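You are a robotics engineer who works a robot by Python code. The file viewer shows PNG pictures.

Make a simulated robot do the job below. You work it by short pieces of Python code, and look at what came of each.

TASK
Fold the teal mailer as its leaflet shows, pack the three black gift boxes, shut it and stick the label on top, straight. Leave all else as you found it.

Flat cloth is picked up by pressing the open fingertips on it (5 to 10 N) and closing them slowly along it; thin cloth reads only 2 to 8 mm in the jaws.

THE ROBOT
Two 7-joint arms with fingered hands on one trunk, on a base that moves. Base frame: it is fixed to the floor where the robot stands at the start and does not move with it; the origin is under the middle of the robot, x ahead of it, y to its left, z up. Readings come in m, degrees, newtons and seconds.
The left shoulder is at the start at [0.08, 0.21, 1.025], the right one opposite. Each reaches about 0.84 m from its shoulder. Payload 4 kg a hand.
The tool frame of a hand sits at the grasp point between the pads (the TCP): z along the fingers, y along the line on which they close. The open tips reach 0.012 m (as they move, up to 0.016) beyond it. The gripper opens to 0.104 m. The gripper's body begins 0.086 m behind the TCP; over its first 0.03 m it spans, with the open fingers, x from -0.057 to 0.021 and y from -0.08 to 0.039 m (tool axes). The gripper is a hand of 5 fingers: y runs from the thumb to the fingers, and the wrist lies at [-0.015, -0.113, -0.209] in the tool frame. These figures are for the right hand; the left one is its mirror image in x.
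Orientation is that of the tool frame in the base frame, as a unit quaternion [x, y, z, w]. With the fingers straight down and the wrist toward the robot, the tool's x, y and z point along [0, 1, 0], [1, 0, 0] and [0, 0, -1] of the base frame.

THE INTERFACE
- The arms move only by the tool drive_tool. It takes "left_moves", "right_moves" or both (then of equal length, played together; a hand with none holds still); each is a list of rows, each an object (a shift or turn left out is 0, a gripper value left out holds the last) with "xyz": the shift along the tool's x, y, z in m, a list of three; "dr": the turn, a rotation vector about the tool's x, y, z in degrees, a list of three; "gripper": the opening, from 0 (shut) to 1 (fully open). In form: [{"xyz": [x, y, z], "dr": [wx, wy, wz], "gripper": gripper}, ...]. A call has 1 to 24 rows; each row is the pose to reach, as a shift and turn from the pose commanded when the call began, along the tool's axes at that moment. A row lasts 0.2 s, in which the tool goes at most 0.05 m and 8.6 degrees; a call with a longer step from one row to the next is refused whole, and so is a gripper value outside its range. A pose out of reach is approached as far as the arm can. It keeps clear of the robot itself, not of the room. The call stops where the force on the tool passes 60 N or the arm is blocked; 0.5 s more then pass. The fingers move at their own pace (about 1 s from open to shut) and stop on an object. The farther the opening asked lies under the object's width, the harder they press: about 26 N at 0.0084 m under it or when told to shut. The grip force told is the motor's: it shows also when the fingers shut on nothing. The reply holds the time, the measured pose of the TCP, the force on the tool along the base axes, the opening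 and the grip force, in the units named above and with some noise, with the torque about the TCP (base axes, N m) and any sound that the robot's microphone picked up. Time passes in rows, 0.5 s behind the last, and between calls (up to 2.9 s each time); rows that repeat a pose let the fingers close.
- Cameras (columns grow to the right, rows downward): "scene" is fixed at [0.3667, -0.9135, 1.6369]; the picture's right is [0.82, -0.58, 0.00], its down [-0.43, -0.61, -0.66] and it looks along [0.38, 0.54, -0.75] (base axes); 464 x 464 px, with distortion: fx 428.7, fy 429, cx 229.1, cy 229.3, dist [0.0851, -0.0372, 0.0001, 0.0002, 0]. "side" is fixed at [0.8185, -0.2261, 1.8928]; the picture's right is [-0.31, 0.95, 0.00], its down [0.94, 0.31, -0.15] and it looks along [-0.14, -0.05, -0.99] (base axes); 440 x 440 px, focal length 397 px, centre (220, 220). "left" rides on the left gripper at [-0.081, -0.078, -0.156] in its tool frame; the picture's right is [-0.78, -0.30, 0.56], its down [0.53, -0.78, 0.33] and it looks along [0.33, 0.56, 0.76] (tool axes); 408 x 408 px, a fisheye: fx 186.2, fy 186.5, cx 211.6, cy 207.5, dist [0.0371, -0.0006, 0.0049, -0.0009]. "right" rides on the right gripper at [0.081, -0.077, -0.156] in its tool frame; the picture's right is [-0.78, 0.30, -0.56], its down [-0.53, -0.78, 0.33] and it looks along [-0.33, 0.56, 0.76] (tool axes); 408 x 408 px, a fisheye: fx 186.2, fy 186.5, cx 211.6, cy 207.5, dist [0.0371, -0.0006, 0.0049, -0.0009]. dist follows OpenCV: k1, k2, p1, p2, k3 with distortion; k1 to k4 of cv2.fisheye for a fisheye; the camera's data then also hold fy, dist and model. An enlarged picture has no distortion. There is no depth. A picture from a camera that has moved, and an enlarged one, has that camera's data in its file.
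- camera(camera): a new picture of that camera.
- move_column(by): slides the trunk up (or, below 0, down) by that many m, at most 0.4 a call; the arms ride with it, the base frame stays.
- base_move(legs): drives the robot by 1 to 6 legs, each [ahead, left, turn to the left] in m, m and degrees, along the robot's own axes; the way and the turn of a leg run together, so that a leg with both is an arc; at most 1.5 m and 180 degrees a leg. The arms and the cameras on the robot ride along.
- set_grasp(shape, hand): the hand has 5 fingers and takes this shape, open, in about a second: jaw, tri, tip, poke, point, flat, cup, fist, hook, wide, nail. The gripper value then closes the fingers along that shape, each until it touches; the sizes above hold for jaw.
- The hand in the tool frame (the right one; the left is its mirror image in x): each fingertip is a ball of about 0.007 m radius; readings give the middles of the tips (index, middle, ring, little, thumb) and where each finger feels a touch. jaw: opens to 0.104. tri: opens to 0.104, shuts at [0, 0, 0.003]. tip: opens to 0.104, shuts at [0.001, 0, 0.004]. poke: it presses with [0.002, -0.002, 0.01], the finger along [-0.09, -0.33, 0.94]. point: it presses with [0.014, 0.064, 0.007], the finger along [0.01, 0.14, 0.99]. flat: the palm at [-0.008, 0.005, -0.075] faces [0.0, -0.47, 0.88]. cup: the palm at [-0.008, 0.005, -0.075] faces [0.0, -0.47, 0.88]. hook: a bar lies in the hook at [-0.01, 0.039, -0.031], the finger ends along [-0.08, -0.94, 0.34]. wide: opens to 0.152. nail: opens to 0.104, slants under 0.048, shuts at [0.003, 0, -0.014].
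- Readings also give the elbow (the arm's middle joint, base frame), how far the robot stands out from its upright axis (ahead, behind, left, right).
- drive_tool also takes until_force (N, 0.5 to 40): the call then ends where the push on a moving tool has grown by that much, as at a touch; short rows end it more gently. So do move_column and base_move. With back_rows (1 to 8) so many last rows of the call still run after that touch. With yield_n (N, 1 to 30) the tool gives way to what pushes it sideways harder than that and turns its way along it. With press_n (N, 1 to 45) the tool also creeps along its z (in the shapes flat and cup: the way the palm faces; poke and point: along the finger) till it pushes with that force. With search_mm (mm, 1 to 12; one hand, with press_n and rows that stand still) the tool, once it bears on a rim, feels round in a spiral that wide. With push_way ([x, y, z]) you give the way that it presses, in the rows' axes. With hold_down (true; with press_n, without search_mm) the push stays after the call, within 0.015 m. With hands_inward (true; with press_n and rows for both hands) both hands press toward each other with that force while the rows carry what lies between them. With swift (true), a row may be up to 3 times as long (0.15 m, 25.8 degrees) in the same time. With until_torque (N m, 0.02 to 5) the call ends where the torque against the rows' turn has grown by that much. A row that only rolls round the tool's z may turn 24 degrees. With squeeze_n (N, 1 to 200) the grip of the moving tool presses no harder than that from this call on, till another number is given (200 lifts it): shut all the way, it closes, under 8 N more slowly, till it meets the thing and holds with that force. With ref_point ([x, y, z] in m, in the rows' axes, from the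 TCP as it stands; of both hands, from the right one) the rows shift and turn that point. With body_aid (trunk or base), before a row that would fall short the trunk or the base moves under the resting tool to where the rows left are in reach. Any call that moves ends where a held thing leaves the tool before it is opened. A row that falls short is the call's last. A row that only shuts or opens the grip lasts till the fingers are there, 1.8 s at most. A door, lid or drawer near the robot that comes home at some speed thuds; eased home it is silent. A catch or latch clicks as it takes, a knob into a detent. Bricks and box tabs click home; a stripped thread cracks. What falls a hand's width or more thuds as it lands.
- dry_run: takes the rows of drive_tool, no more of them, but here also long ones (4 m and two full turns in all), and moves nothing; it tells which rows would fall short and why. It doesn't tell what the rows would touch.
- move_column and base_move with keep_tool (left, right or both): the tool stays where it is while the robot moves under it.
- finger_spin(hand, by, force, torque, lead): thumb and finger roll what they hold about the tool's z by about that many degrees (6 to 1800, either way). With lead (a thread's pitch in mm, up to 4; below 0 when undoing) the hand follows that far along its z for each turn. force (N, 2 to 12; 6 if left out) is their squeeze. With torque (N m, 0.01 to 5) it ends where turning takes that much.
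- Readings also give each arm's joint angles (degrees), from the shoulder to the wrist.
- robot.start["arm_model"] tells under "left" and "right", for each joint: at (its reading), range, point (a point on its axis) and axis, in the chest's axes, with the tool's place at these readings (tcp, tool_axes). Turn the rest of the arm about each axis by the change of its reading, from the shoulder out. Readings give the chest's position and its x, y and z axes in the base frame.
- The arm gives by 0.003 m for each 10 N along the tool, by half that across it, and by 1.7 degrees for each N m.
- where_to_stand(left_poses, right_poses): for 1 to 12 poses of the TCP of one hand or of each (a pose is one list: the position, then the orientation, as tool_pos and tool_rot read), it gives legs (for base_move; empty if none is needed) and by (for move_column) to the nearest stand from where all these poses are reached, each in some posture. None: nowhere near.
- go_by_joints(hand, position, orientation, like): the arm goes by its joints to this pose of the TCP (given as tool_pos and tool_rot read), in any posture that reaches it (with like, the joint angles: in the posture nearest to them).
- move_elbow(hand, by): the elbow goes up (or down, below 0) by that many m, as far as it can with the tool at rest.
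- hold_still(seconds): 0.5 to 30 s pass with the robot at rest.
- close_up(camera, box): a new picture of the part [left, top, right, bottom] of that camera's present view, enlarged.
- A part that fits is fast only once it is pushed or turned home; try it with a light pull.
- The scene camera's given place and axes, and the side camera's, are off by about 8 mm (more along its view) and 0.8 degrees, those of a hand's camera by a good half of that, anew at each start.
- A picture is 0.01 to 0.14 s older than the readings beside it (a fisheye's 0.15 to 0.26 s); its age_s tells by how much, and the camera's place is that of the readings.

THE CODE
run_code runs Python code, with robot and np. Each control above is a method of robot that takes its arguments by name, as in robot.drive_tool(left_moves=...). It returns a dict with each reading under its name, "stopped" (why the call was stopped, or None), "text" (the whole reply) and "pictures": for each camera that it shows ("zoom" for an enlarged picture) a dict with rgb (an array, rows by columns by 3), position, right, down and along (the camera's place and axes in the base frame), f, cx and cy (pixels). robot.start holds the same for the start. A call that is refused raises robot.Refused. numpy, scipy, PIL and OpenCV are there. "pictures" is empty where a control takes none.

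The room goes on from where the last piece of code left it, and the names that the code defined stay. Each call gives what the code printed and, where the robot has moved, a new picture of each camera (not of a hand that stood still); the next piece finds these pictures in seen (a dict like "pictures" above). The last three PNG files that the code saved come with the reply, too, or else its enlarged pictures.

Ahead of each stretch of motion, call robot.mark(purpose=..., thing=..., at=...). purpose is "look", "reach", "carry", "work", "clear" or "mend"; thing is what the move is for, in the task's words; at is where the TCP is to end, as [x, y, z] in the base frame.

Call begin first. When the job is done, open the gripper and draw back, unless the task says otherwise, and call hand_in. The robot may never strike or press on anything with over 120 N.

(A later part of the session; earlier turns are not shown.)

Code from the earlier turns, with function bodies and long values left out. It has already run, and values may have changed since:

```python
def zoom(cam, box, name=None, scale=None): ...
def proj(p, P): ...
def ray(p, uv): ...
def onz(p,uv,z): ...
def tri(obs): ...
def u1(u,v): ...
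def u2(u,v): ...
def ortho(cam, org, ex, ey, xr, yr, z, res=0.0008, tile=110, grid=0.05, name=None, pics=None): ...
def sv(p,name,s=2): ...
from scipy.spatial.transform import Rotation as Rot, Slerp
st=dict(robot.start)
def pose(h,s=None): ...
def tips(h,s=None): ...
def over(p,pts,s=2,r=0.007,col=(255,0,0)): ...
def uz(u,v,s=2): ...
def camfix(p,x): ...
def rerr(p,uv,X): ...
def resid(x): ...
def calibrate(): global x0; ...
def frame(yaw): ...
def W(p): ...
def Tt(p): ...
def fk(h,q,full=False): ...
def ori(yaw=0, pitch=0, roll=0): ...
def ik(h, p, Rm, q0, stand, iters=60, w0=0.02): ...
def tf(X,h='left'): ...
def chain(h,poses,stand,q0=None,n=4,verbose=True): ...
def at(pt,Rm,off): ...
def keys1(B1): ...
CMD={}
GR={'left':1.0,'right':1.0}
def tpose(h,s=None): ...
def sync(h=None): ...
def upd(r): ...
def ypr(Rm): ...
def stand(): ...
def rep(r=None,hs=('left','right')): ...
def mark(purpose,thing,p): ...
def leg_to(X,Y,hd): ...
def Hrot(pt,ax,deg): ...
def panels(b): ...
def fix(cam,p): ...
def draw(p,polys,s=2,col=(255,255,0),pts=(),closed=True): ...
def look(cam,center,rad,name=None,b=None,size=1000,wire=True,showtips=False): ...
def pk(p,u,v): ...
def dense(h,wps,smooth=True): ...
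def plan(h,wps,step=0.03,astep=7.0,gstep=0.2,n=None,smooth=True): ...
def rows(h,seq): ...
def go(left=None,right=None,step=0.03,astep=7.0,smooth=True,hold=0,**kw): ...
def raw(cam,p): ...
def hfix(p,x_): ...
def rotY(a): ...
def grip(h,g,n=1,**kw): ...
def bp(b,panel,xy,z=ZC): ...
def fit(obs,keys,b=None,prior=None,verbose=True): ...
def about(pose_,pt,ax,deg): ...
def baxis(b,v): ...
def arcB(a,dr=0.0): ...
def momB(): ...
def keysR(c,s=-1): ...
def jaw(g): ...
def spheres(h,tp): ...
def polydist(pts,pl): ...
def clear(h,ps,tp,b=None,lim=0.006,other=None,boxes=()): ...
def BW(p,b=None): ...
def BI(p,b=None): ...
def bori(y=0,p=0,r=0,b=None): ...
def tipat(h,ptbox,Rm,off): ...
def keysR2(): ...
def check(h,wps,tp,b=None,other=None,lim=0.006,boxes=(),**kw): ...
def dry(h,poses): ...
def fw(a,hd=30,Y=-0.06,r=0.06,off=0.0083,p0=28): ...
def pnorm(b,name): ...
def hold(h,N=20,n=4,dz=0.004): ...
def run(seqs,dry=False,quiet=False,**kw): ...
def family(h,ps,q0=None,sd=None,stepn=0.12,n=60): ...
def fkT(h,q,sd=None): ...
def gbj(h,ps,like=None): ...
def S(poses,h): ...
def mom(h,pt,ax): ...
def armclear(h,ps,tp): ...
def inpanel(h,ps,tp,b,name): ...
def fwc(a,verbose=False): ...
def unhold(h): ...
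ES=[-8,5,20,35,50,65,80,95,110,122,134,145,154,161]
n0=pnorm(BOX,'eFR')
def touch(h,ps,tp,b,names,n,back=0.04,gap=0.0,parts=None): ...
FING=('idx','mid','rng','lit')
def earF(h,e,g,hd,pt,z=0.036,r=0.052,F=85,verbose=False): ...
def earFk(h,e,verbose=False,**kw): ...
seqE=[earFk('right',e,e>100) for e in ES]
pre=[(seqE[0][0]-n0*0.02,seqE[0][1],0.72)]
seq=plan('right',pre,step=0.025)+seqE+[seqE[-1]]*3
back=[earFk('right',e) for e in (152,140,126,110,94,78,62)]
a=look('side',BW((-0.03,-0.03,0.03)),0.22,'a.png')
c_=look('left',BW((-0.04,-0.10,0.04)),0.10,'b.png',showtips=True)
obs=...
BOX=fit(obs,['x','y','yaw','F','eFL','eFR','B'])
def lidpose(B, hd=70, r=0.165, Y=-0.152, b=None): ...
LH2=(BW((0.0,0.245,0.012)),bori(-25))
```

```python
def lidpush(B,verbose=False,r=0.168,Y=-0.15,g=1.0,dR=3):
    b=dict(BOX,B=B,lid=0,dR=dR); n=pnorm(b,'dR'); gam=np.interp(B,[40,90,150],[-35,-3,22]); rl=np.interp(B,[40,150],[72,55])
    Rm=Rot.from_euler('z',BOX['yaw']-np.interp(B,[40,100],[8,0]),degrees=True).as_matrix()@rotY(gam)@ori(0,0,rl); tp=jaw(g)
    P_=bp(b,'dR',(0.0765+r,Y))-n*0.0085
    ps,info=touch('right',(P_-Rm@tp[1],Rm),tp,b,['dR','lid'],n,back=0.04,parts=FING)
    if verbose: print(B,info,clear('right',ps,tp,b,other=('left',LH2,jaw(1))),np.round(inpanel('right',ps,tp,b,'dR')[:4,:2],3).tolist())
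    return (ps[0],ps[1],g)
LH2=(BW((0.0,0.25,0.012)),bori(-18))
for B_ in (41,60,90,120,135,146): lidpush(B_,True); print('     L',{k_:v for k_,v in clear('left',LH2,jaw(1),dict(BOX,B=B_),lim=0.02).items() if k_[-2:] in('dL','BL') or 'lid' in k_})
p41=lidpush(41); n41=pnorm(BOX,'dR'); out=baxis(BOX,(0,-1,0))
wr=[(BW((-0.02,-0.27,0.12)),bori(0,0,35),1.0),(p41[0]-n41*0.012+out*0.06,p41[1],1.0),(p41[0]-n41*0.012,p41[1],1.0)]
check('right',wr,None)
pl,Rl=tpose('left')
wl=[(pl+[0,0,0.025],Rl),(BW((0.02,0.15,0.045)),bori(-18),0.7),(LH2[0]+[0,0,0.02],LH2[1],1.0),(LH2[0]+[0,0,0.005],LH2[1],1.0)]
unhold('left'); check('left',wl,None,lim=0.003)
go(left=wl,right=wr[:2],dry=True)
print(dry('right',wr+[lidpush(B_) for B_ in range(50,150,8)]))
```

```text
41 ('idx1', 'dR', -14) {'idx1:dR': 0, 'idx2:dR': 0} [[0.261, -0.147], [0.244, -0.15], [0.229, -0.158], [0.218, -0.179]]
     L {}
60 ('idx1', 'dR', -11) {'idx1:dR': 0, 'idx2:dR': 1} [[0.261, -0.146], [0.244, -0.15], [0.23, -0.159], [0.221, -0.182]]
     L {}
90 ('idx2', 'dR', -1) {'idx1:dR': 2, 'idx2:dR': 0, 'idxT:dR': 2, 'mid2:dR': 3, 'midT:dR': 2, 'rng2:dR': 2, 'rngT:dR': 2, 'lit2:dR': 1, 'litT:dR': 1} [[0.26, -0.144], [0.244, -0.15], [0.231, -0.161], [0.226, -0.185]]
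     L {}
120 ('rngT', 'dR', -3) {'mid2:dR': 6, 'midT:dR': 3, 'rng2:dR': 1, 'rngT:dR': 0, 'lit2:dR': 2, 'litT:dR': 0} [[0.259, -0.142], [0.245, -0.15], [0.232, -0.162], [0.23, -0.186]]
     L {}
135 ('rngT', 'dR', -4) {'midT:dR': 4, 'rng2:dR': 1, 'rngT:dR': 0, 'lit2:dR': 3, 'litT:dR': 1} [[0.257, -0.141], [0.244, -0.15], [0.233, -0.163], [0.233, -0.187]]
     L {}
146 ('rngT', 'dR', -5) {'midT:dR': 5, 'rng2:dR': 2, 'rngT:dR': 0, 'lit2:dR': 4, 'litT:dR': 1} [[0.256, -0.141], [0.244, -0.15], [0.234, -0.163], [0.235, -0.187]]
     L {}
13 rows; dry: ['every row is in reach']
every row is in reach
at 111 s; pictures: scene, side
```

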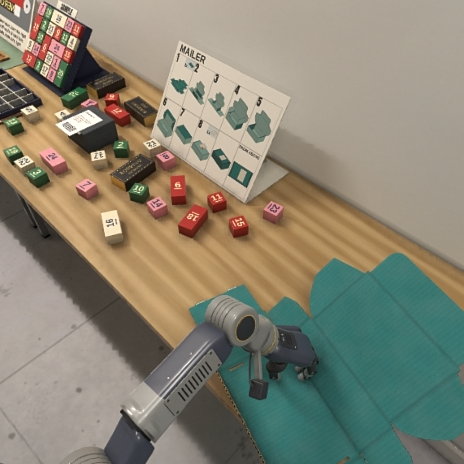

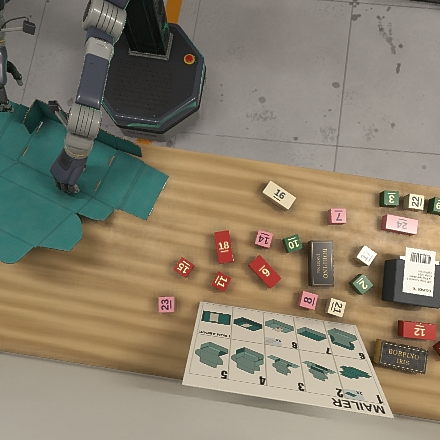

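```python
def lidpush(B,verbose=False,r=0.168,Y=-0.146,g=1.0,dR=3):
    b=dict(BOX,B=B,lid=0,dR=dR); n=pnorm(b,'dR'); gam=np.interp(B,[40,90,150],[-42,-3,30]); rl=np.interp(B,[40,90,150],[80,68,52])
    Rm=Rot.from_euler('z',BOX['yaw']+np.interp(B,[40,100],[10,14]),degrees=True).as_matrix()@rotY(gam)@ori(0,0,rl); tp=jaw(g)
    P_=bp(b,'dR',(0.0765+r,Y))-n*0.0085
    ps,info=touch('right',(P_-Rm@tp[1],Rm),tp,b,['dR','lid'],n,back=0.04,parts=FING)
    if verbose: print(B,info,clear('right',ps,tp,b,other=('left',LH2,jaw(1))),np.round(inpanel('right',ps,tp,b,'dR')[:4,:2],3).tolist())
    return (ps[0],ps[1],g)
for B_ in (41,60,90,120,135,146): lidpush(B_,True)
p41=lidpush(41)
wr=[(BW((-0.02,-0.27,0.12)),bori(0,0,35),1.0),(p41[0]-n41*0.012+out*0.06,p41[1],1.0),(p41[0]-n41*0.012,p41[1],1.0)]
check('right',wr,None)
print(dry('right',wr+[lidpush(B_) for B_ in range(50,150,8)]))
```

```text
41 ('idx1', 'dR', -4) {'idx1:dR': 0, 'idx2:dR': 1, 'idxT:dR': 2, 'midT:dR': 4} [[0.261, -0.142], [0.244, -0.146], [0.23, -0.154], [0.221, -0.177]]
60 ('idxT', 'dR', -2) {'idx1:dR': 2, 'idx2:dR': 0, 'idxT:dR': 0, 'mid2:dR': 5, 'midT:dR': 2, 'rngT:dR': 6} [[0.261, -0.141], [0.244, -0.146], [0.23, -0.155], [0.222, -0.178]]
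90 ('idxT', 'dR', 0) {'idx1:dR': 6, 'idx2:dR': 1, 'idxT:dR': 0, 'mid2:dR': 4, 'midT:dR': 1, 'rng2:dR': 5, 'rngT:dR': 4, 'lit2:dR': 5} [[0.261, -0.141], [0.244, -0.146], [0.23, -0.156], [0.224, -0.179]]
120 ('midT', 'dR', 0) {'idx2:dR': 4, 'idxT:dR': 2, 'mid2:dR': 4, 'midT:dR': 0, 'rng2:dR': 2, 'rngT:dR': 0, 'lit2:dR': 2, 'litT:dR': 3} [[0.26, -0.139], [0.245, -0.146], [0.231, -0.157], [0.225, -0.18]]
135 ('rngT', 'dR', -1) {'idxT:dR': 5, 'mid2:dR': 5, 'midT:dR': 1, 'rng2:dR': 2, 'rngT:dR': 0, 'lit2:dR': 2, 'litT:dR': 2} [[0.259, -0.139], [0.244, -0.146], [0.231, -0.157], [0.226, -0.181]]
146 ('rngT', 'dR', -2) {'midT:dR': 2, 'rng2:dR': 2, 'rngT:dR': 0, 'lit2:dR': 2, 'litT:dR': 2} [[0.259, -0.138], [0.244, -0.146], [0.232, -0.158], [0.228, -0.182]]
every row is in reach
at 111 s; pictures: scene, side
```

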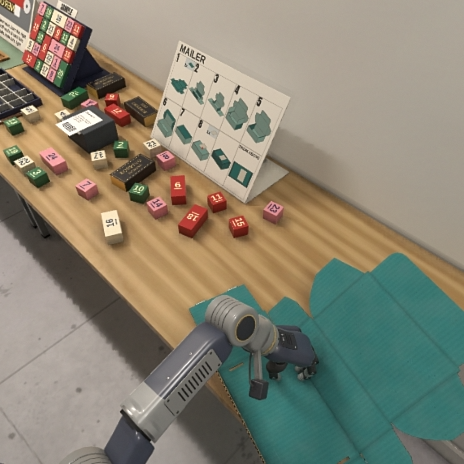

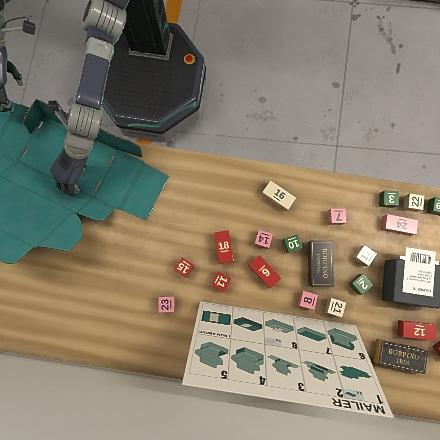

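```python
_lp=lidpush
def lidp(B,v=False): return _lp(B,v,r=0.174,Y=-0.137)
p41=lidp(41,True); lidp(146,True)
wr=[(BW((-0.02,-0.27,0.12)),bori(0,0,35),1.0),(p41[0]-n41*0.012+out*0.068,p41[1],1.0),(p41[0]-n41*0.012,p41[1],1.0)]
check('right',wr,None)
unhold('left')
if go(left=wl,right=wr[:2],dry=True):
    mark('reach','back wall and lid of the mailer',wr[-1][0])
    go(left=wl,right=wr[:2])
    sync('left'); print(st['left_fingertips'])
    mark('work','hold the mailer down',LH2[0])
    run({'left':[(CMD['left'][0]-[0,0,0.004],CMD['left'][1],GR['left'])]*5},press_n=28,hold_down=True)
a=look('side',BW((0.05,-0.03,0.03)),0.3,'a.png',showtips=True); c_=look('right',BW((0.15,-0.13,0.1)),0.14,'b.png',showtips=True)
```

```text
41 ('idx2', 'dR', -3) {'idx1:dR': 1, 'idx2:dR': 0, 'idxT:dR': 0, 'mid2:dR': 5, 'midT:dR': 3, 'lit2:dR': 3} [[0.267, -0.133], [0.25, -0.137], [0.236, -0.145], [0.227, -0.168]]
146 ('rngT', 'dR', -2) {'midT:dR': 2, 'rng2:dR': 2, 'rngT:dR': 0, 'lit2:dR': 0, 'litT:dR': 2} [[0.265, -0.129], [0.25, -0.137], [0.238, -0.149], [0.234, -0.173]]
14 rows; dry: ['right hand would fall short: row 14 (row 14: joint 4 at its end (1 is at the shoulder); short by 0.004 m and 1.0 degrees; the last pose is in reach with the trunk moved by -0.05 m; with body_aid the robot looks for a place from which the rows are in reach)']
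at 111 s; pictures: scene, side, a.png, b.png
```

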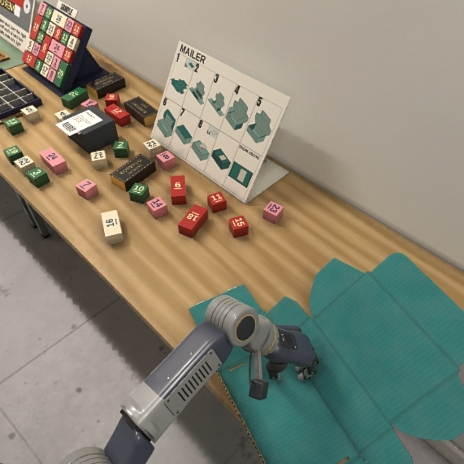

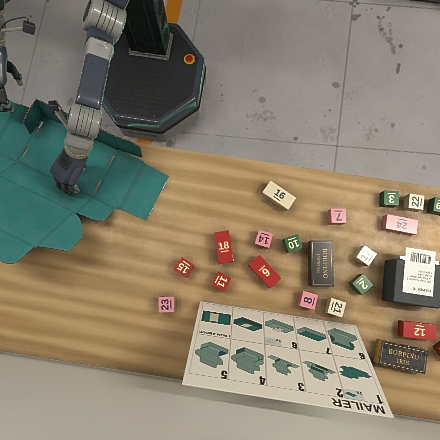

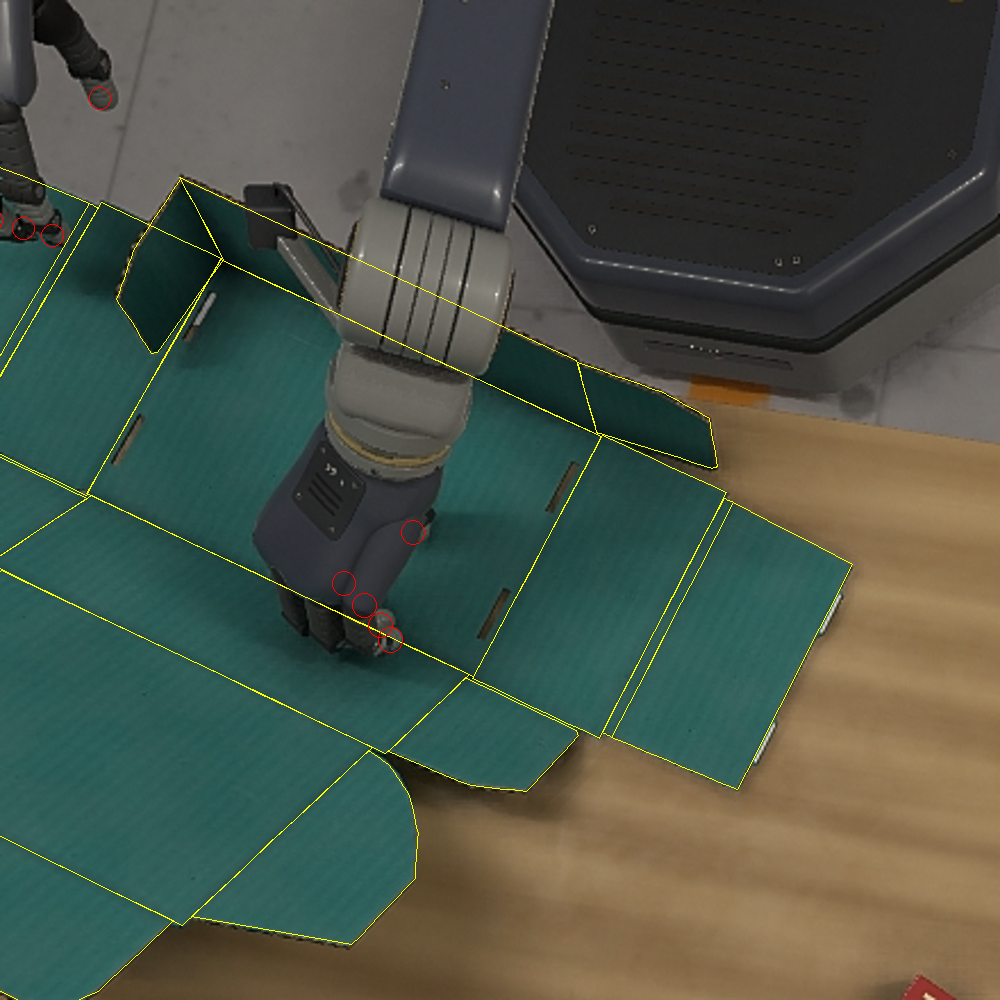

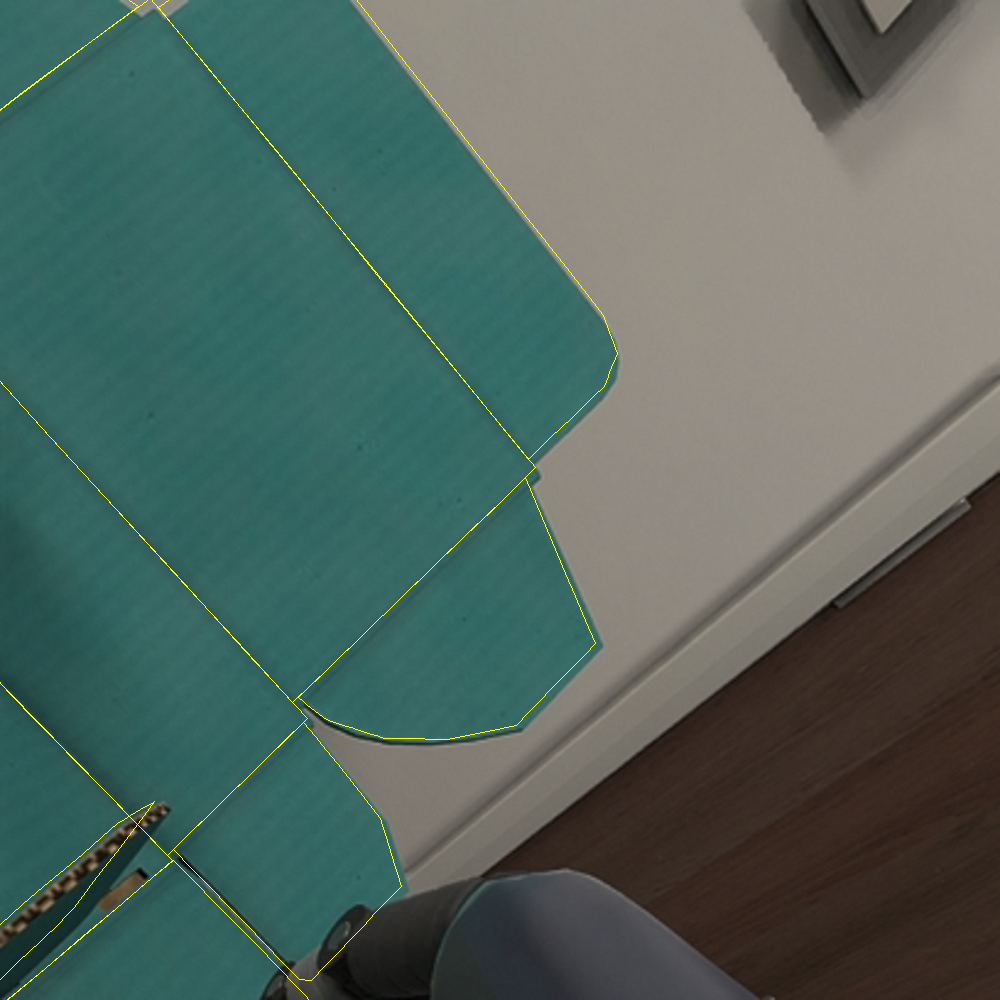

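```python
sd=stand(); dlt=np.array([-0.655-sd[0],-0.155-sd[1],0]); print(dlt)
unhold('left')
wl=[(pl+[0,0,0.025],Rl),(BW((0.01,0.15,0.05)),bori(-18),0.4),(LH2[0]+[0,0,0.035]-dlt,LH2[1],1.0)]
wr1=[(BW((-0.03,-0.27,0.12)),bori(0,0,35),1.0),(wr[1][0]-dlt,wr[1][1],1.0)]
check('left',wl,None,lim=0.003); check('right',wr1,None)
if go(left=wl,right=wr1,dry=True):
    mark('reach','back wall and lid of the mailer',wr[-1][0])
    go(left=wl,right=wr1)
    rep(upd(robot.base_move(legs=[leg_to(-0.655,-0.155,sd[2])]))); sync(); print(stand(),st['left_fingertips'])
    go(left=[(LH2[0]+[0,0,0.005],LH2[1])],step=0.012)
    mark('work','hold the mailer down',LH2[0])
    run({'left':[(CMD['left'][0]-[0,0,0.004],CMD['left'][1],GR['left'])]*5},press_n=28,hold_down=True)
a=look('side',BW((0.05,-0.03,0.03)),0.3,'a.png',showtips=True); c_=look('right',BW((0.15,-0.13,0.1)),0.14,'b.png',showtips=True)
```

```text
[ 0.0625 -0.0426  0.    ]
14 rows; dry: ['every row is in reach']
!! off left [-0.0041 -0.001  -0.0043] 0.4
t 115.2 stopped: None ["left joints allow a turn about the tool's z of: [70.0, -170.0]", "right joints allow a turn about the tool's z of: [50.0, -80.0]"]
   left [-0.1216  0.1508  0.0427] [-34.8  -0.3  -0.1] F [ 0.5 -0.6  0. ] open 0.0962 ff 0.1 q [-10, 50, 50, 73, -2, -94, -68]
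   right [-0.0721 -0.3461  0.146 ] [-81.6 -78.6  47.9] F [-0.3  0.2 -0.9] open 0.1007 ff 0.0 q [21, 53, 8, 49, 53, -92, 42]
t 117.0 stopped: None []
   left [-0.057   0.1069  0.0434] [-35.   -0.4  -0. ] F [-0.4 -1.1  0.3] open 0.0962 ff 0.1 q [-10, 50, 50, 73, -2, -94, -68]
   right [-0.0079 -0.3899  0.1464] [-81.8 -78.8  47.8] F [-1.  -0.3  0.9] open 0.1007 ff 0.1 q [21, 53, 8, 49, 53, -93, 43]
(np.float64(-0.6505548326061296), np.float64(-0.159038460584914), np.float64(-0.504808185620865), 1.1615) [[-0.006, 0.0581, 0.0028], [0.0105, 0.0595, 0.0042], [0.0276, 0.0593, 0.0011], [0.0427, 0.0574, -0.0188], [0.0006, -0.0588, 0.0012]]
t 118.6 stopped: None ["left joints allow a turn about the tool's z of: [70.0, -160.0]"]
   left [-0.0536  0.11    0.018 ] [-34.6   0.2  -0.3] F [-0.1 -0.8 -0.4] open 0.0962 ff 0.1 q [-9, 48, 50, 70, -1, -90, -69]
t 120.2 stopped: None ['left_touch: [-, [0.008, 0.0595, 0.0107], -, -, [0.0004, -0.0609, 0.0071]]', "left joints allow a turn about the tool's z of: [60.0, -160.0]"]
   left [-0.0509  0.109   0.0098] [-34.2   2.1   0.7] F [-4.7  1.4 28.4] open 0.1006 ff 0.1 q [-9, 47, 51, 69, 2, -87, -70]
at 120 s; pictures: scene, right, left, side, a.png, b.png
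```

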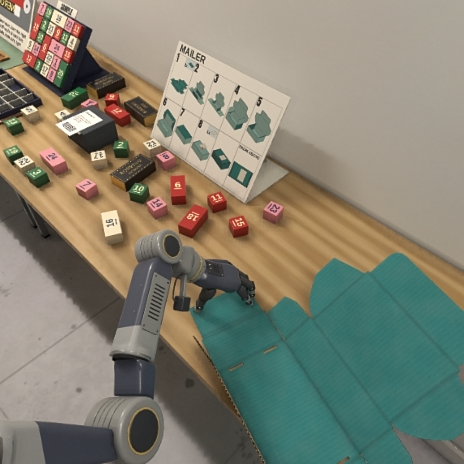

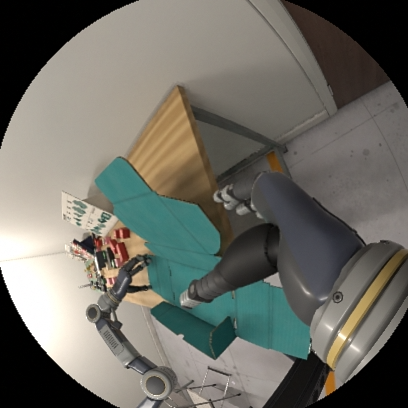

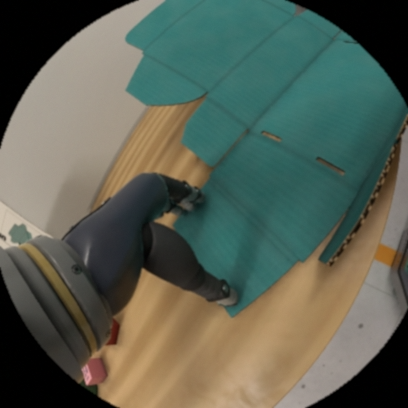

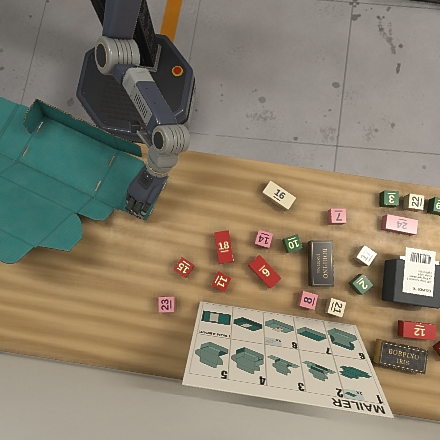

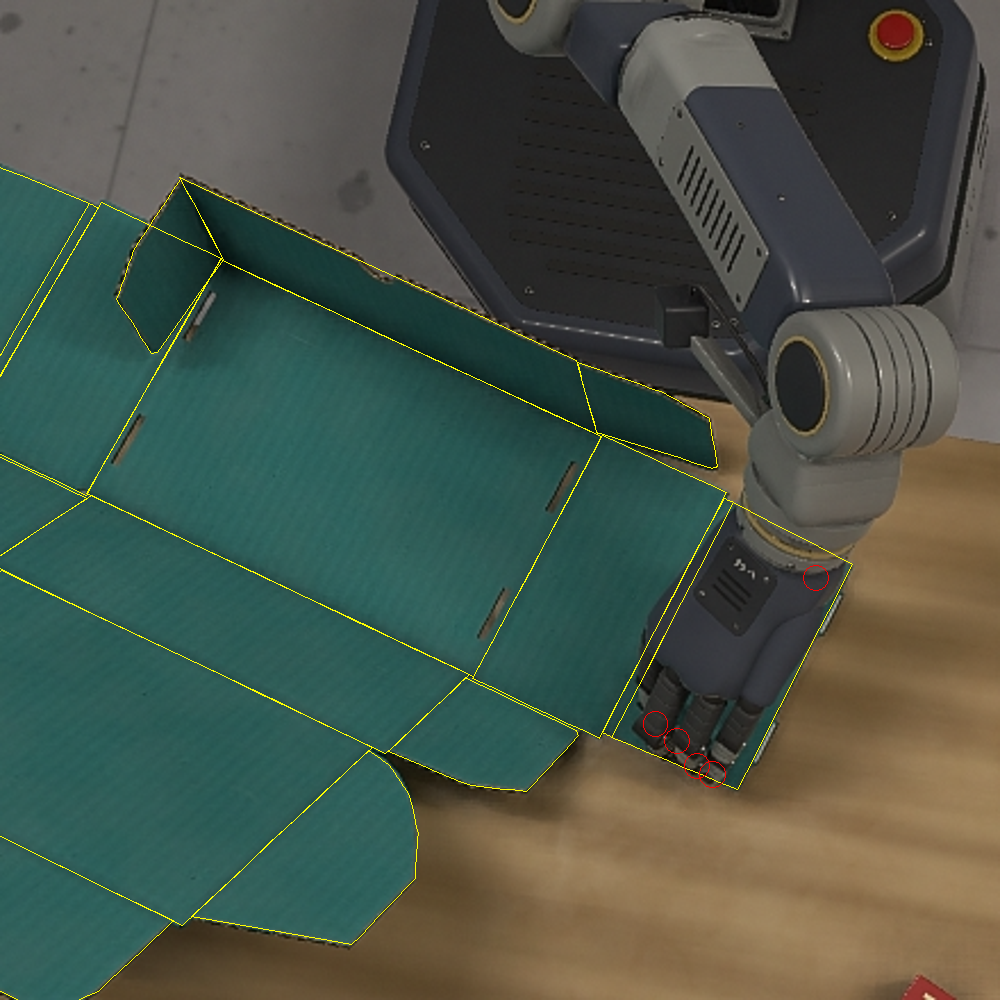

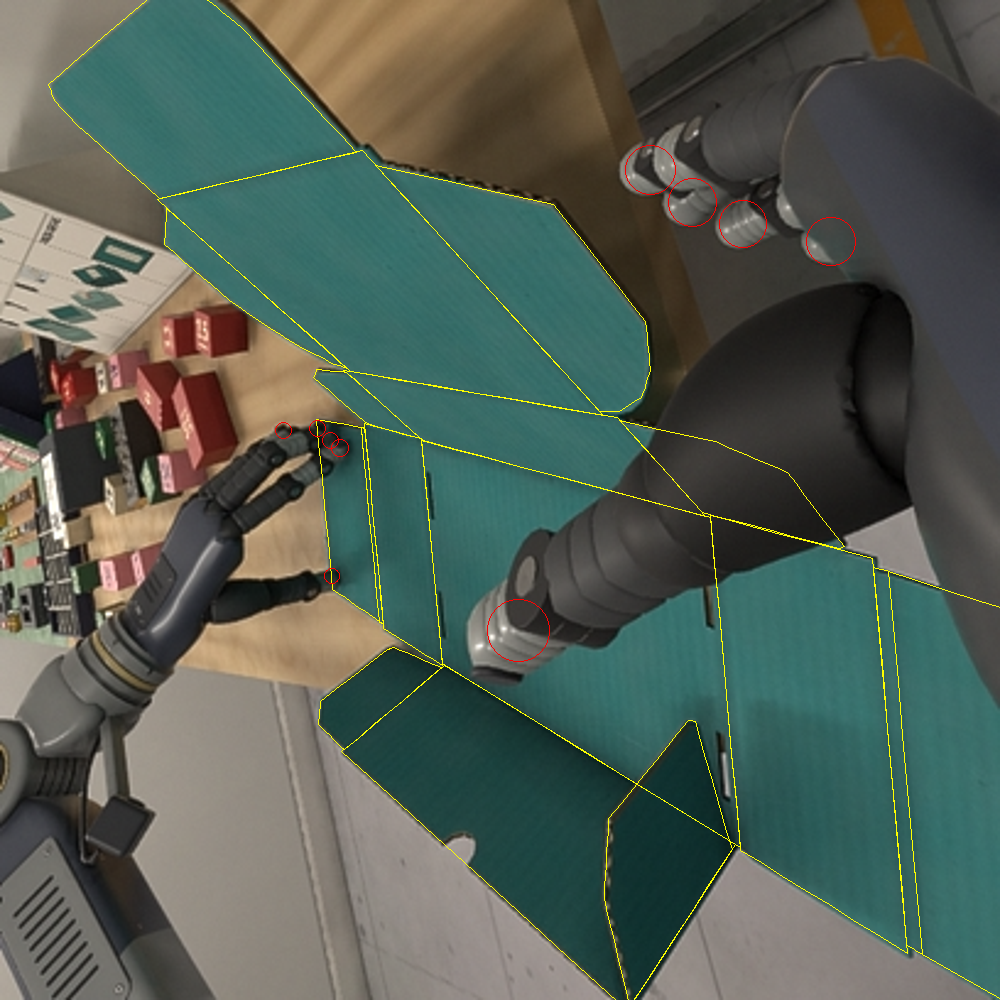

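```python
seq=plan('right',[wr[2]],step=0.02)+[lidp(B_) for B_ in (41,47,55,64,73,82,91,100,109,118,126,133,139,144,147,147,147,147)]
if run({'right':seq},dry=True):
    mark('work','back wall of the mailer',seq[-1][0])
    run({'right':seq})
    cB=bp(BOX,'base',(.0765,0)); aB=baxis(BOX,(0,-1,0)); mom('right',cB,aB)
BOX.update(B=140,lid=5,dR=4)
a=look('side',BW((-0.03,-0.0,0.05)),0.26,'a.png'); c_=look('left',BW((-0.02,0.05,0.05)),0.16,'b.png'); d_=look('right',BW((-0.02,-0.1,0.05)),0.12,'c.png')
```

```text
22 rows; dry: ['every row is in reach']
t 125.1 stopped: None ['left_touch: [-, [0.0069, 0.0638, 0.0106], -, -, [-0.0019, -0.0649, 0.0066]]', 'right_touch: [-, [-0.0114, 0.0558, 0.0073], [-0.0281, 0.0569, 0.0033], -, -]', "right joints allow a turn about the tool's z of: [40.0, -200.0]"]
   right [-0.2851 -0.2373  0.0856] [29.5 42.3 44.3] F [ 2.3 -0.4  4.9] open 0.0983 ff 0.1 q [10, -30, 3, 121, 81, -50, -38]
right F [ 2.3 -0.4  4.9] moment -0.914
at 127 s; pictures: scene, right, left, side, a.png, b.png, c.png
```

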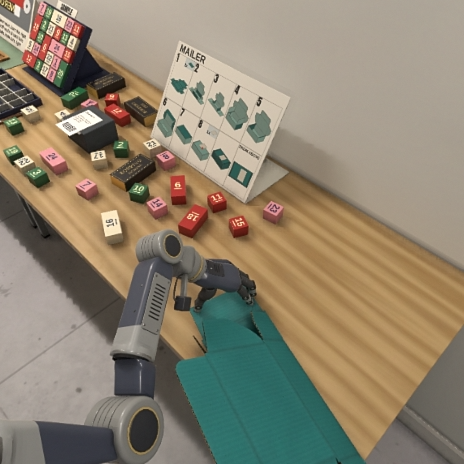

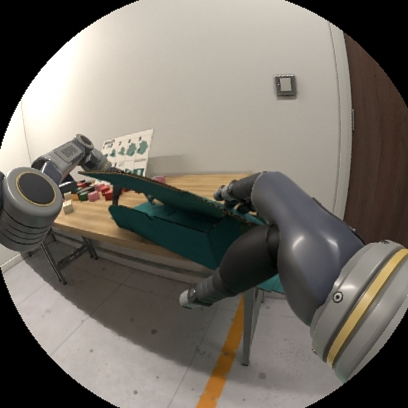

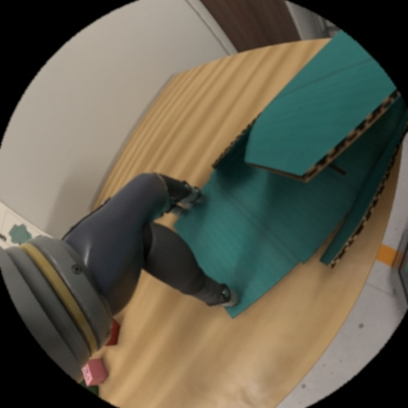

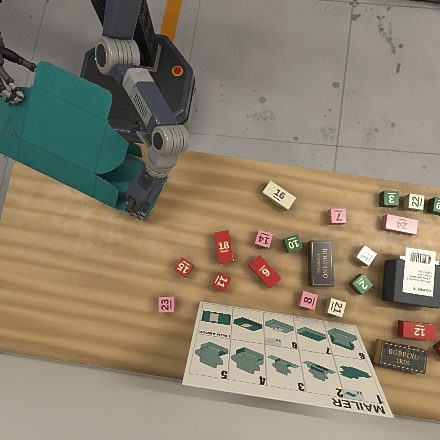

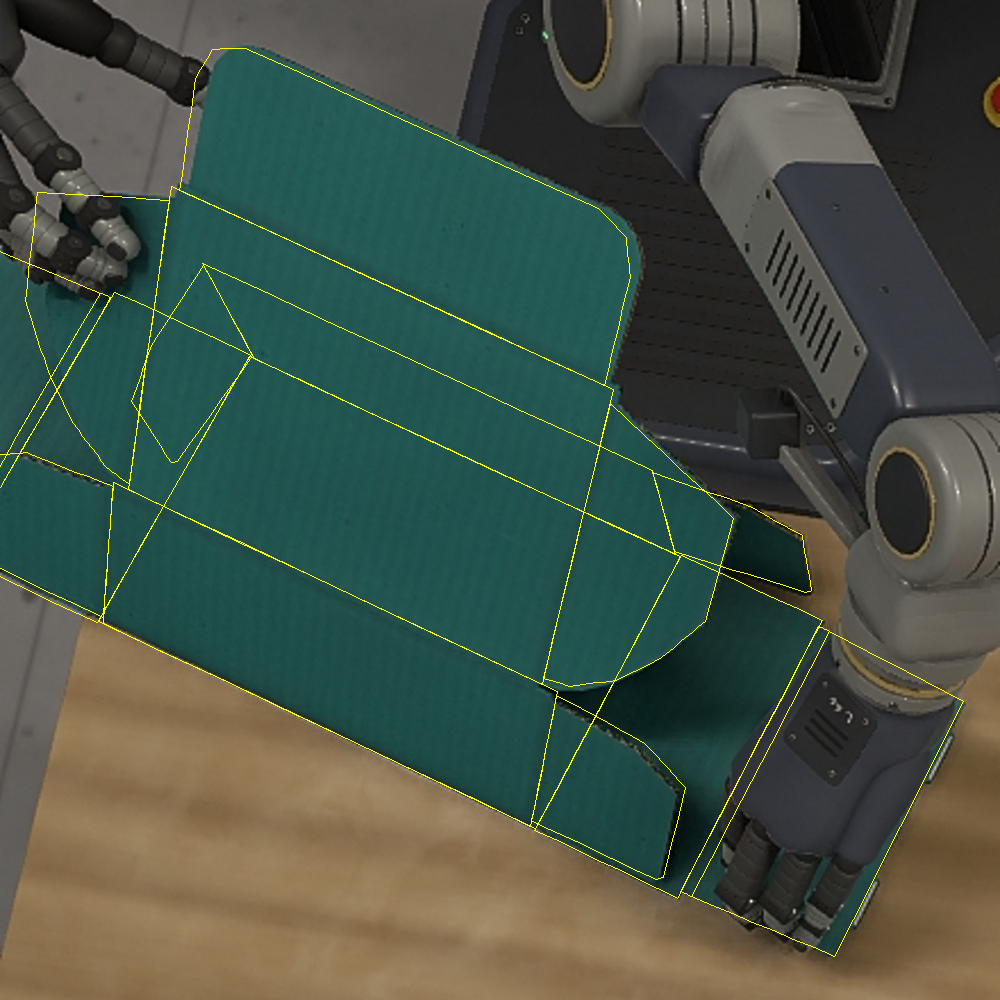

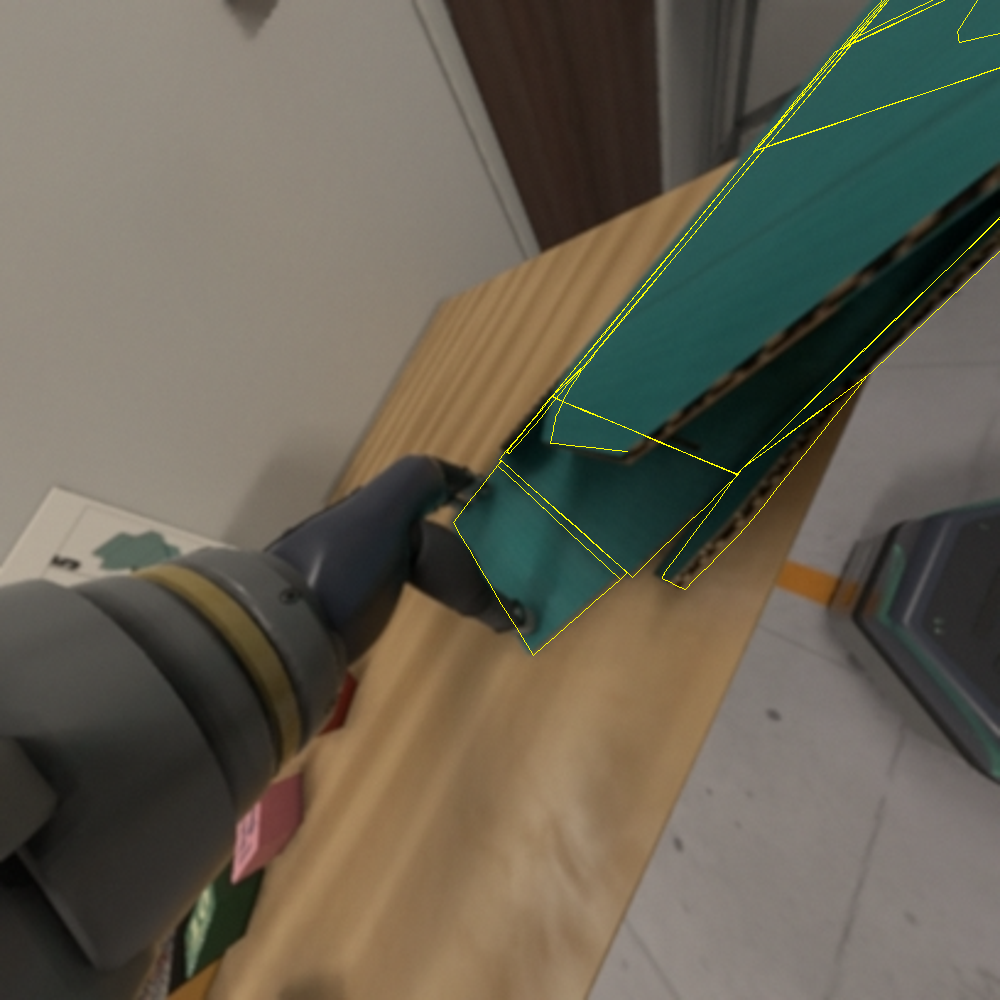

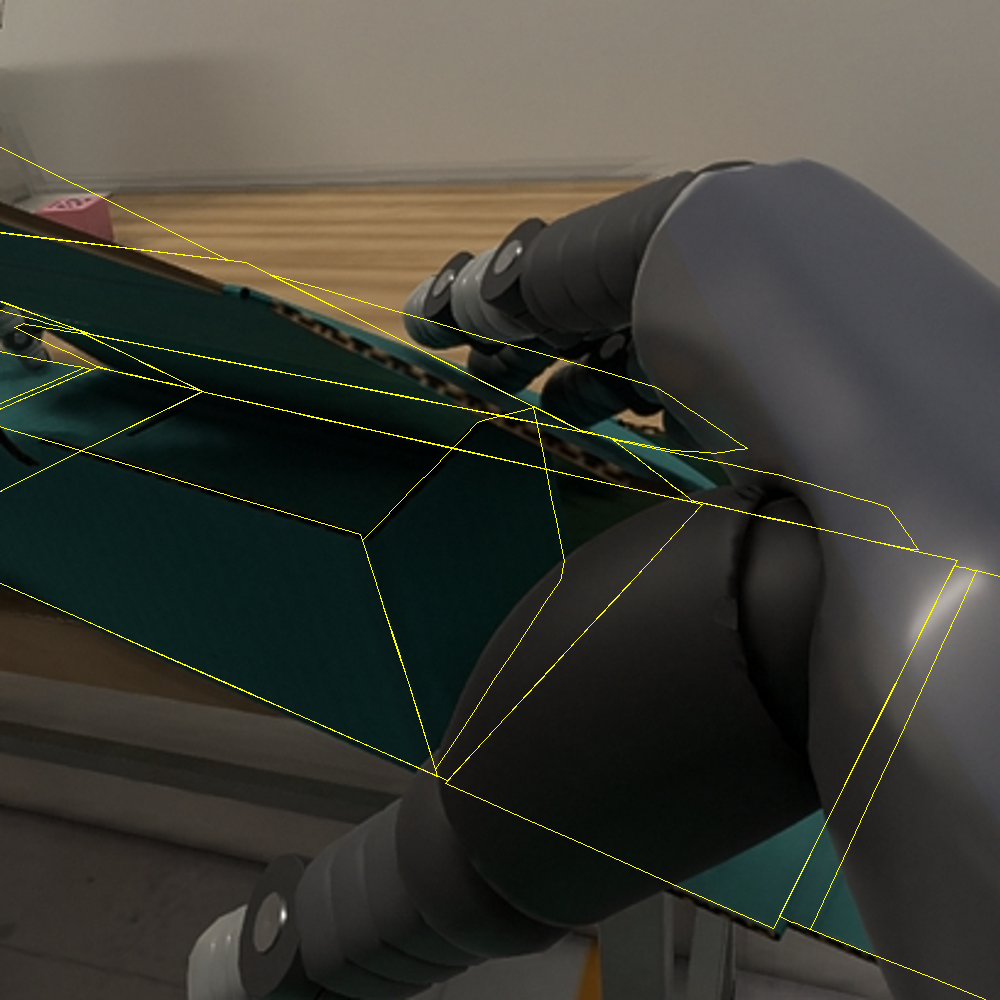

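```python
bb=fit([(a,(678,795),'eBL',(.136,.1915)),(a,(737,514),'dL',(.272,.18)),(a,(621,389),'lid',(.3035,.1115)),(a,(178,190),'lid',(.3035,-.1115)),(a,(551,694),'B',(.1545,.1197)),(c_,(628,462),'dL',(.272,.18))],['B','lid'])
r=upd(robot.hold_still(seconds=2)); mom('right',cB,aB)
seq=[lidp(B_) for B_ in (142,135,127,118,109,100,91,82,74,66,60)]
mark('clear','back wall of the mailer',seq[-1][0])
run({'right':seq})
BOX.update(B=70,lid=3,dR=3)
a=look('side',BW((0.05,-0.0,0.05)),0.28,'a.png'); c_=look('left',BW((0.05,0.05,0.08)),0.16,'b.png'); d_=look('right',BW((0.1,-0.1,0.1)),0.14,'c.png',showtips=True)
```

```text
{'B': (135.3544, 1.0), 'lid': (14.2238, 1.7)}
res mm [1.8 2.2 1.  1.  1.3 1.1]
right F [ 2.3 -0.8  4.4] moment -0.787
t 134.4 stopped: None ['left_touch: [-, [0.0078, 0.0616, 0.0108], -, -, [-0.0024, -0.0653, 0.0067]]', "right joints allow a turn about the tool's z of: [90.0, -100.0]"]
   right [-0.0479 -0.3071  0.1843] [-64.2 -62.4  60.2] F [-0.4  0.1 -0.5] open 0.0983 ff 0.1 q [12, 42, 9, 75, 53, -90, 43]
at 136 s; pictures: scene, right, side, a.png, b.png, c.png
```

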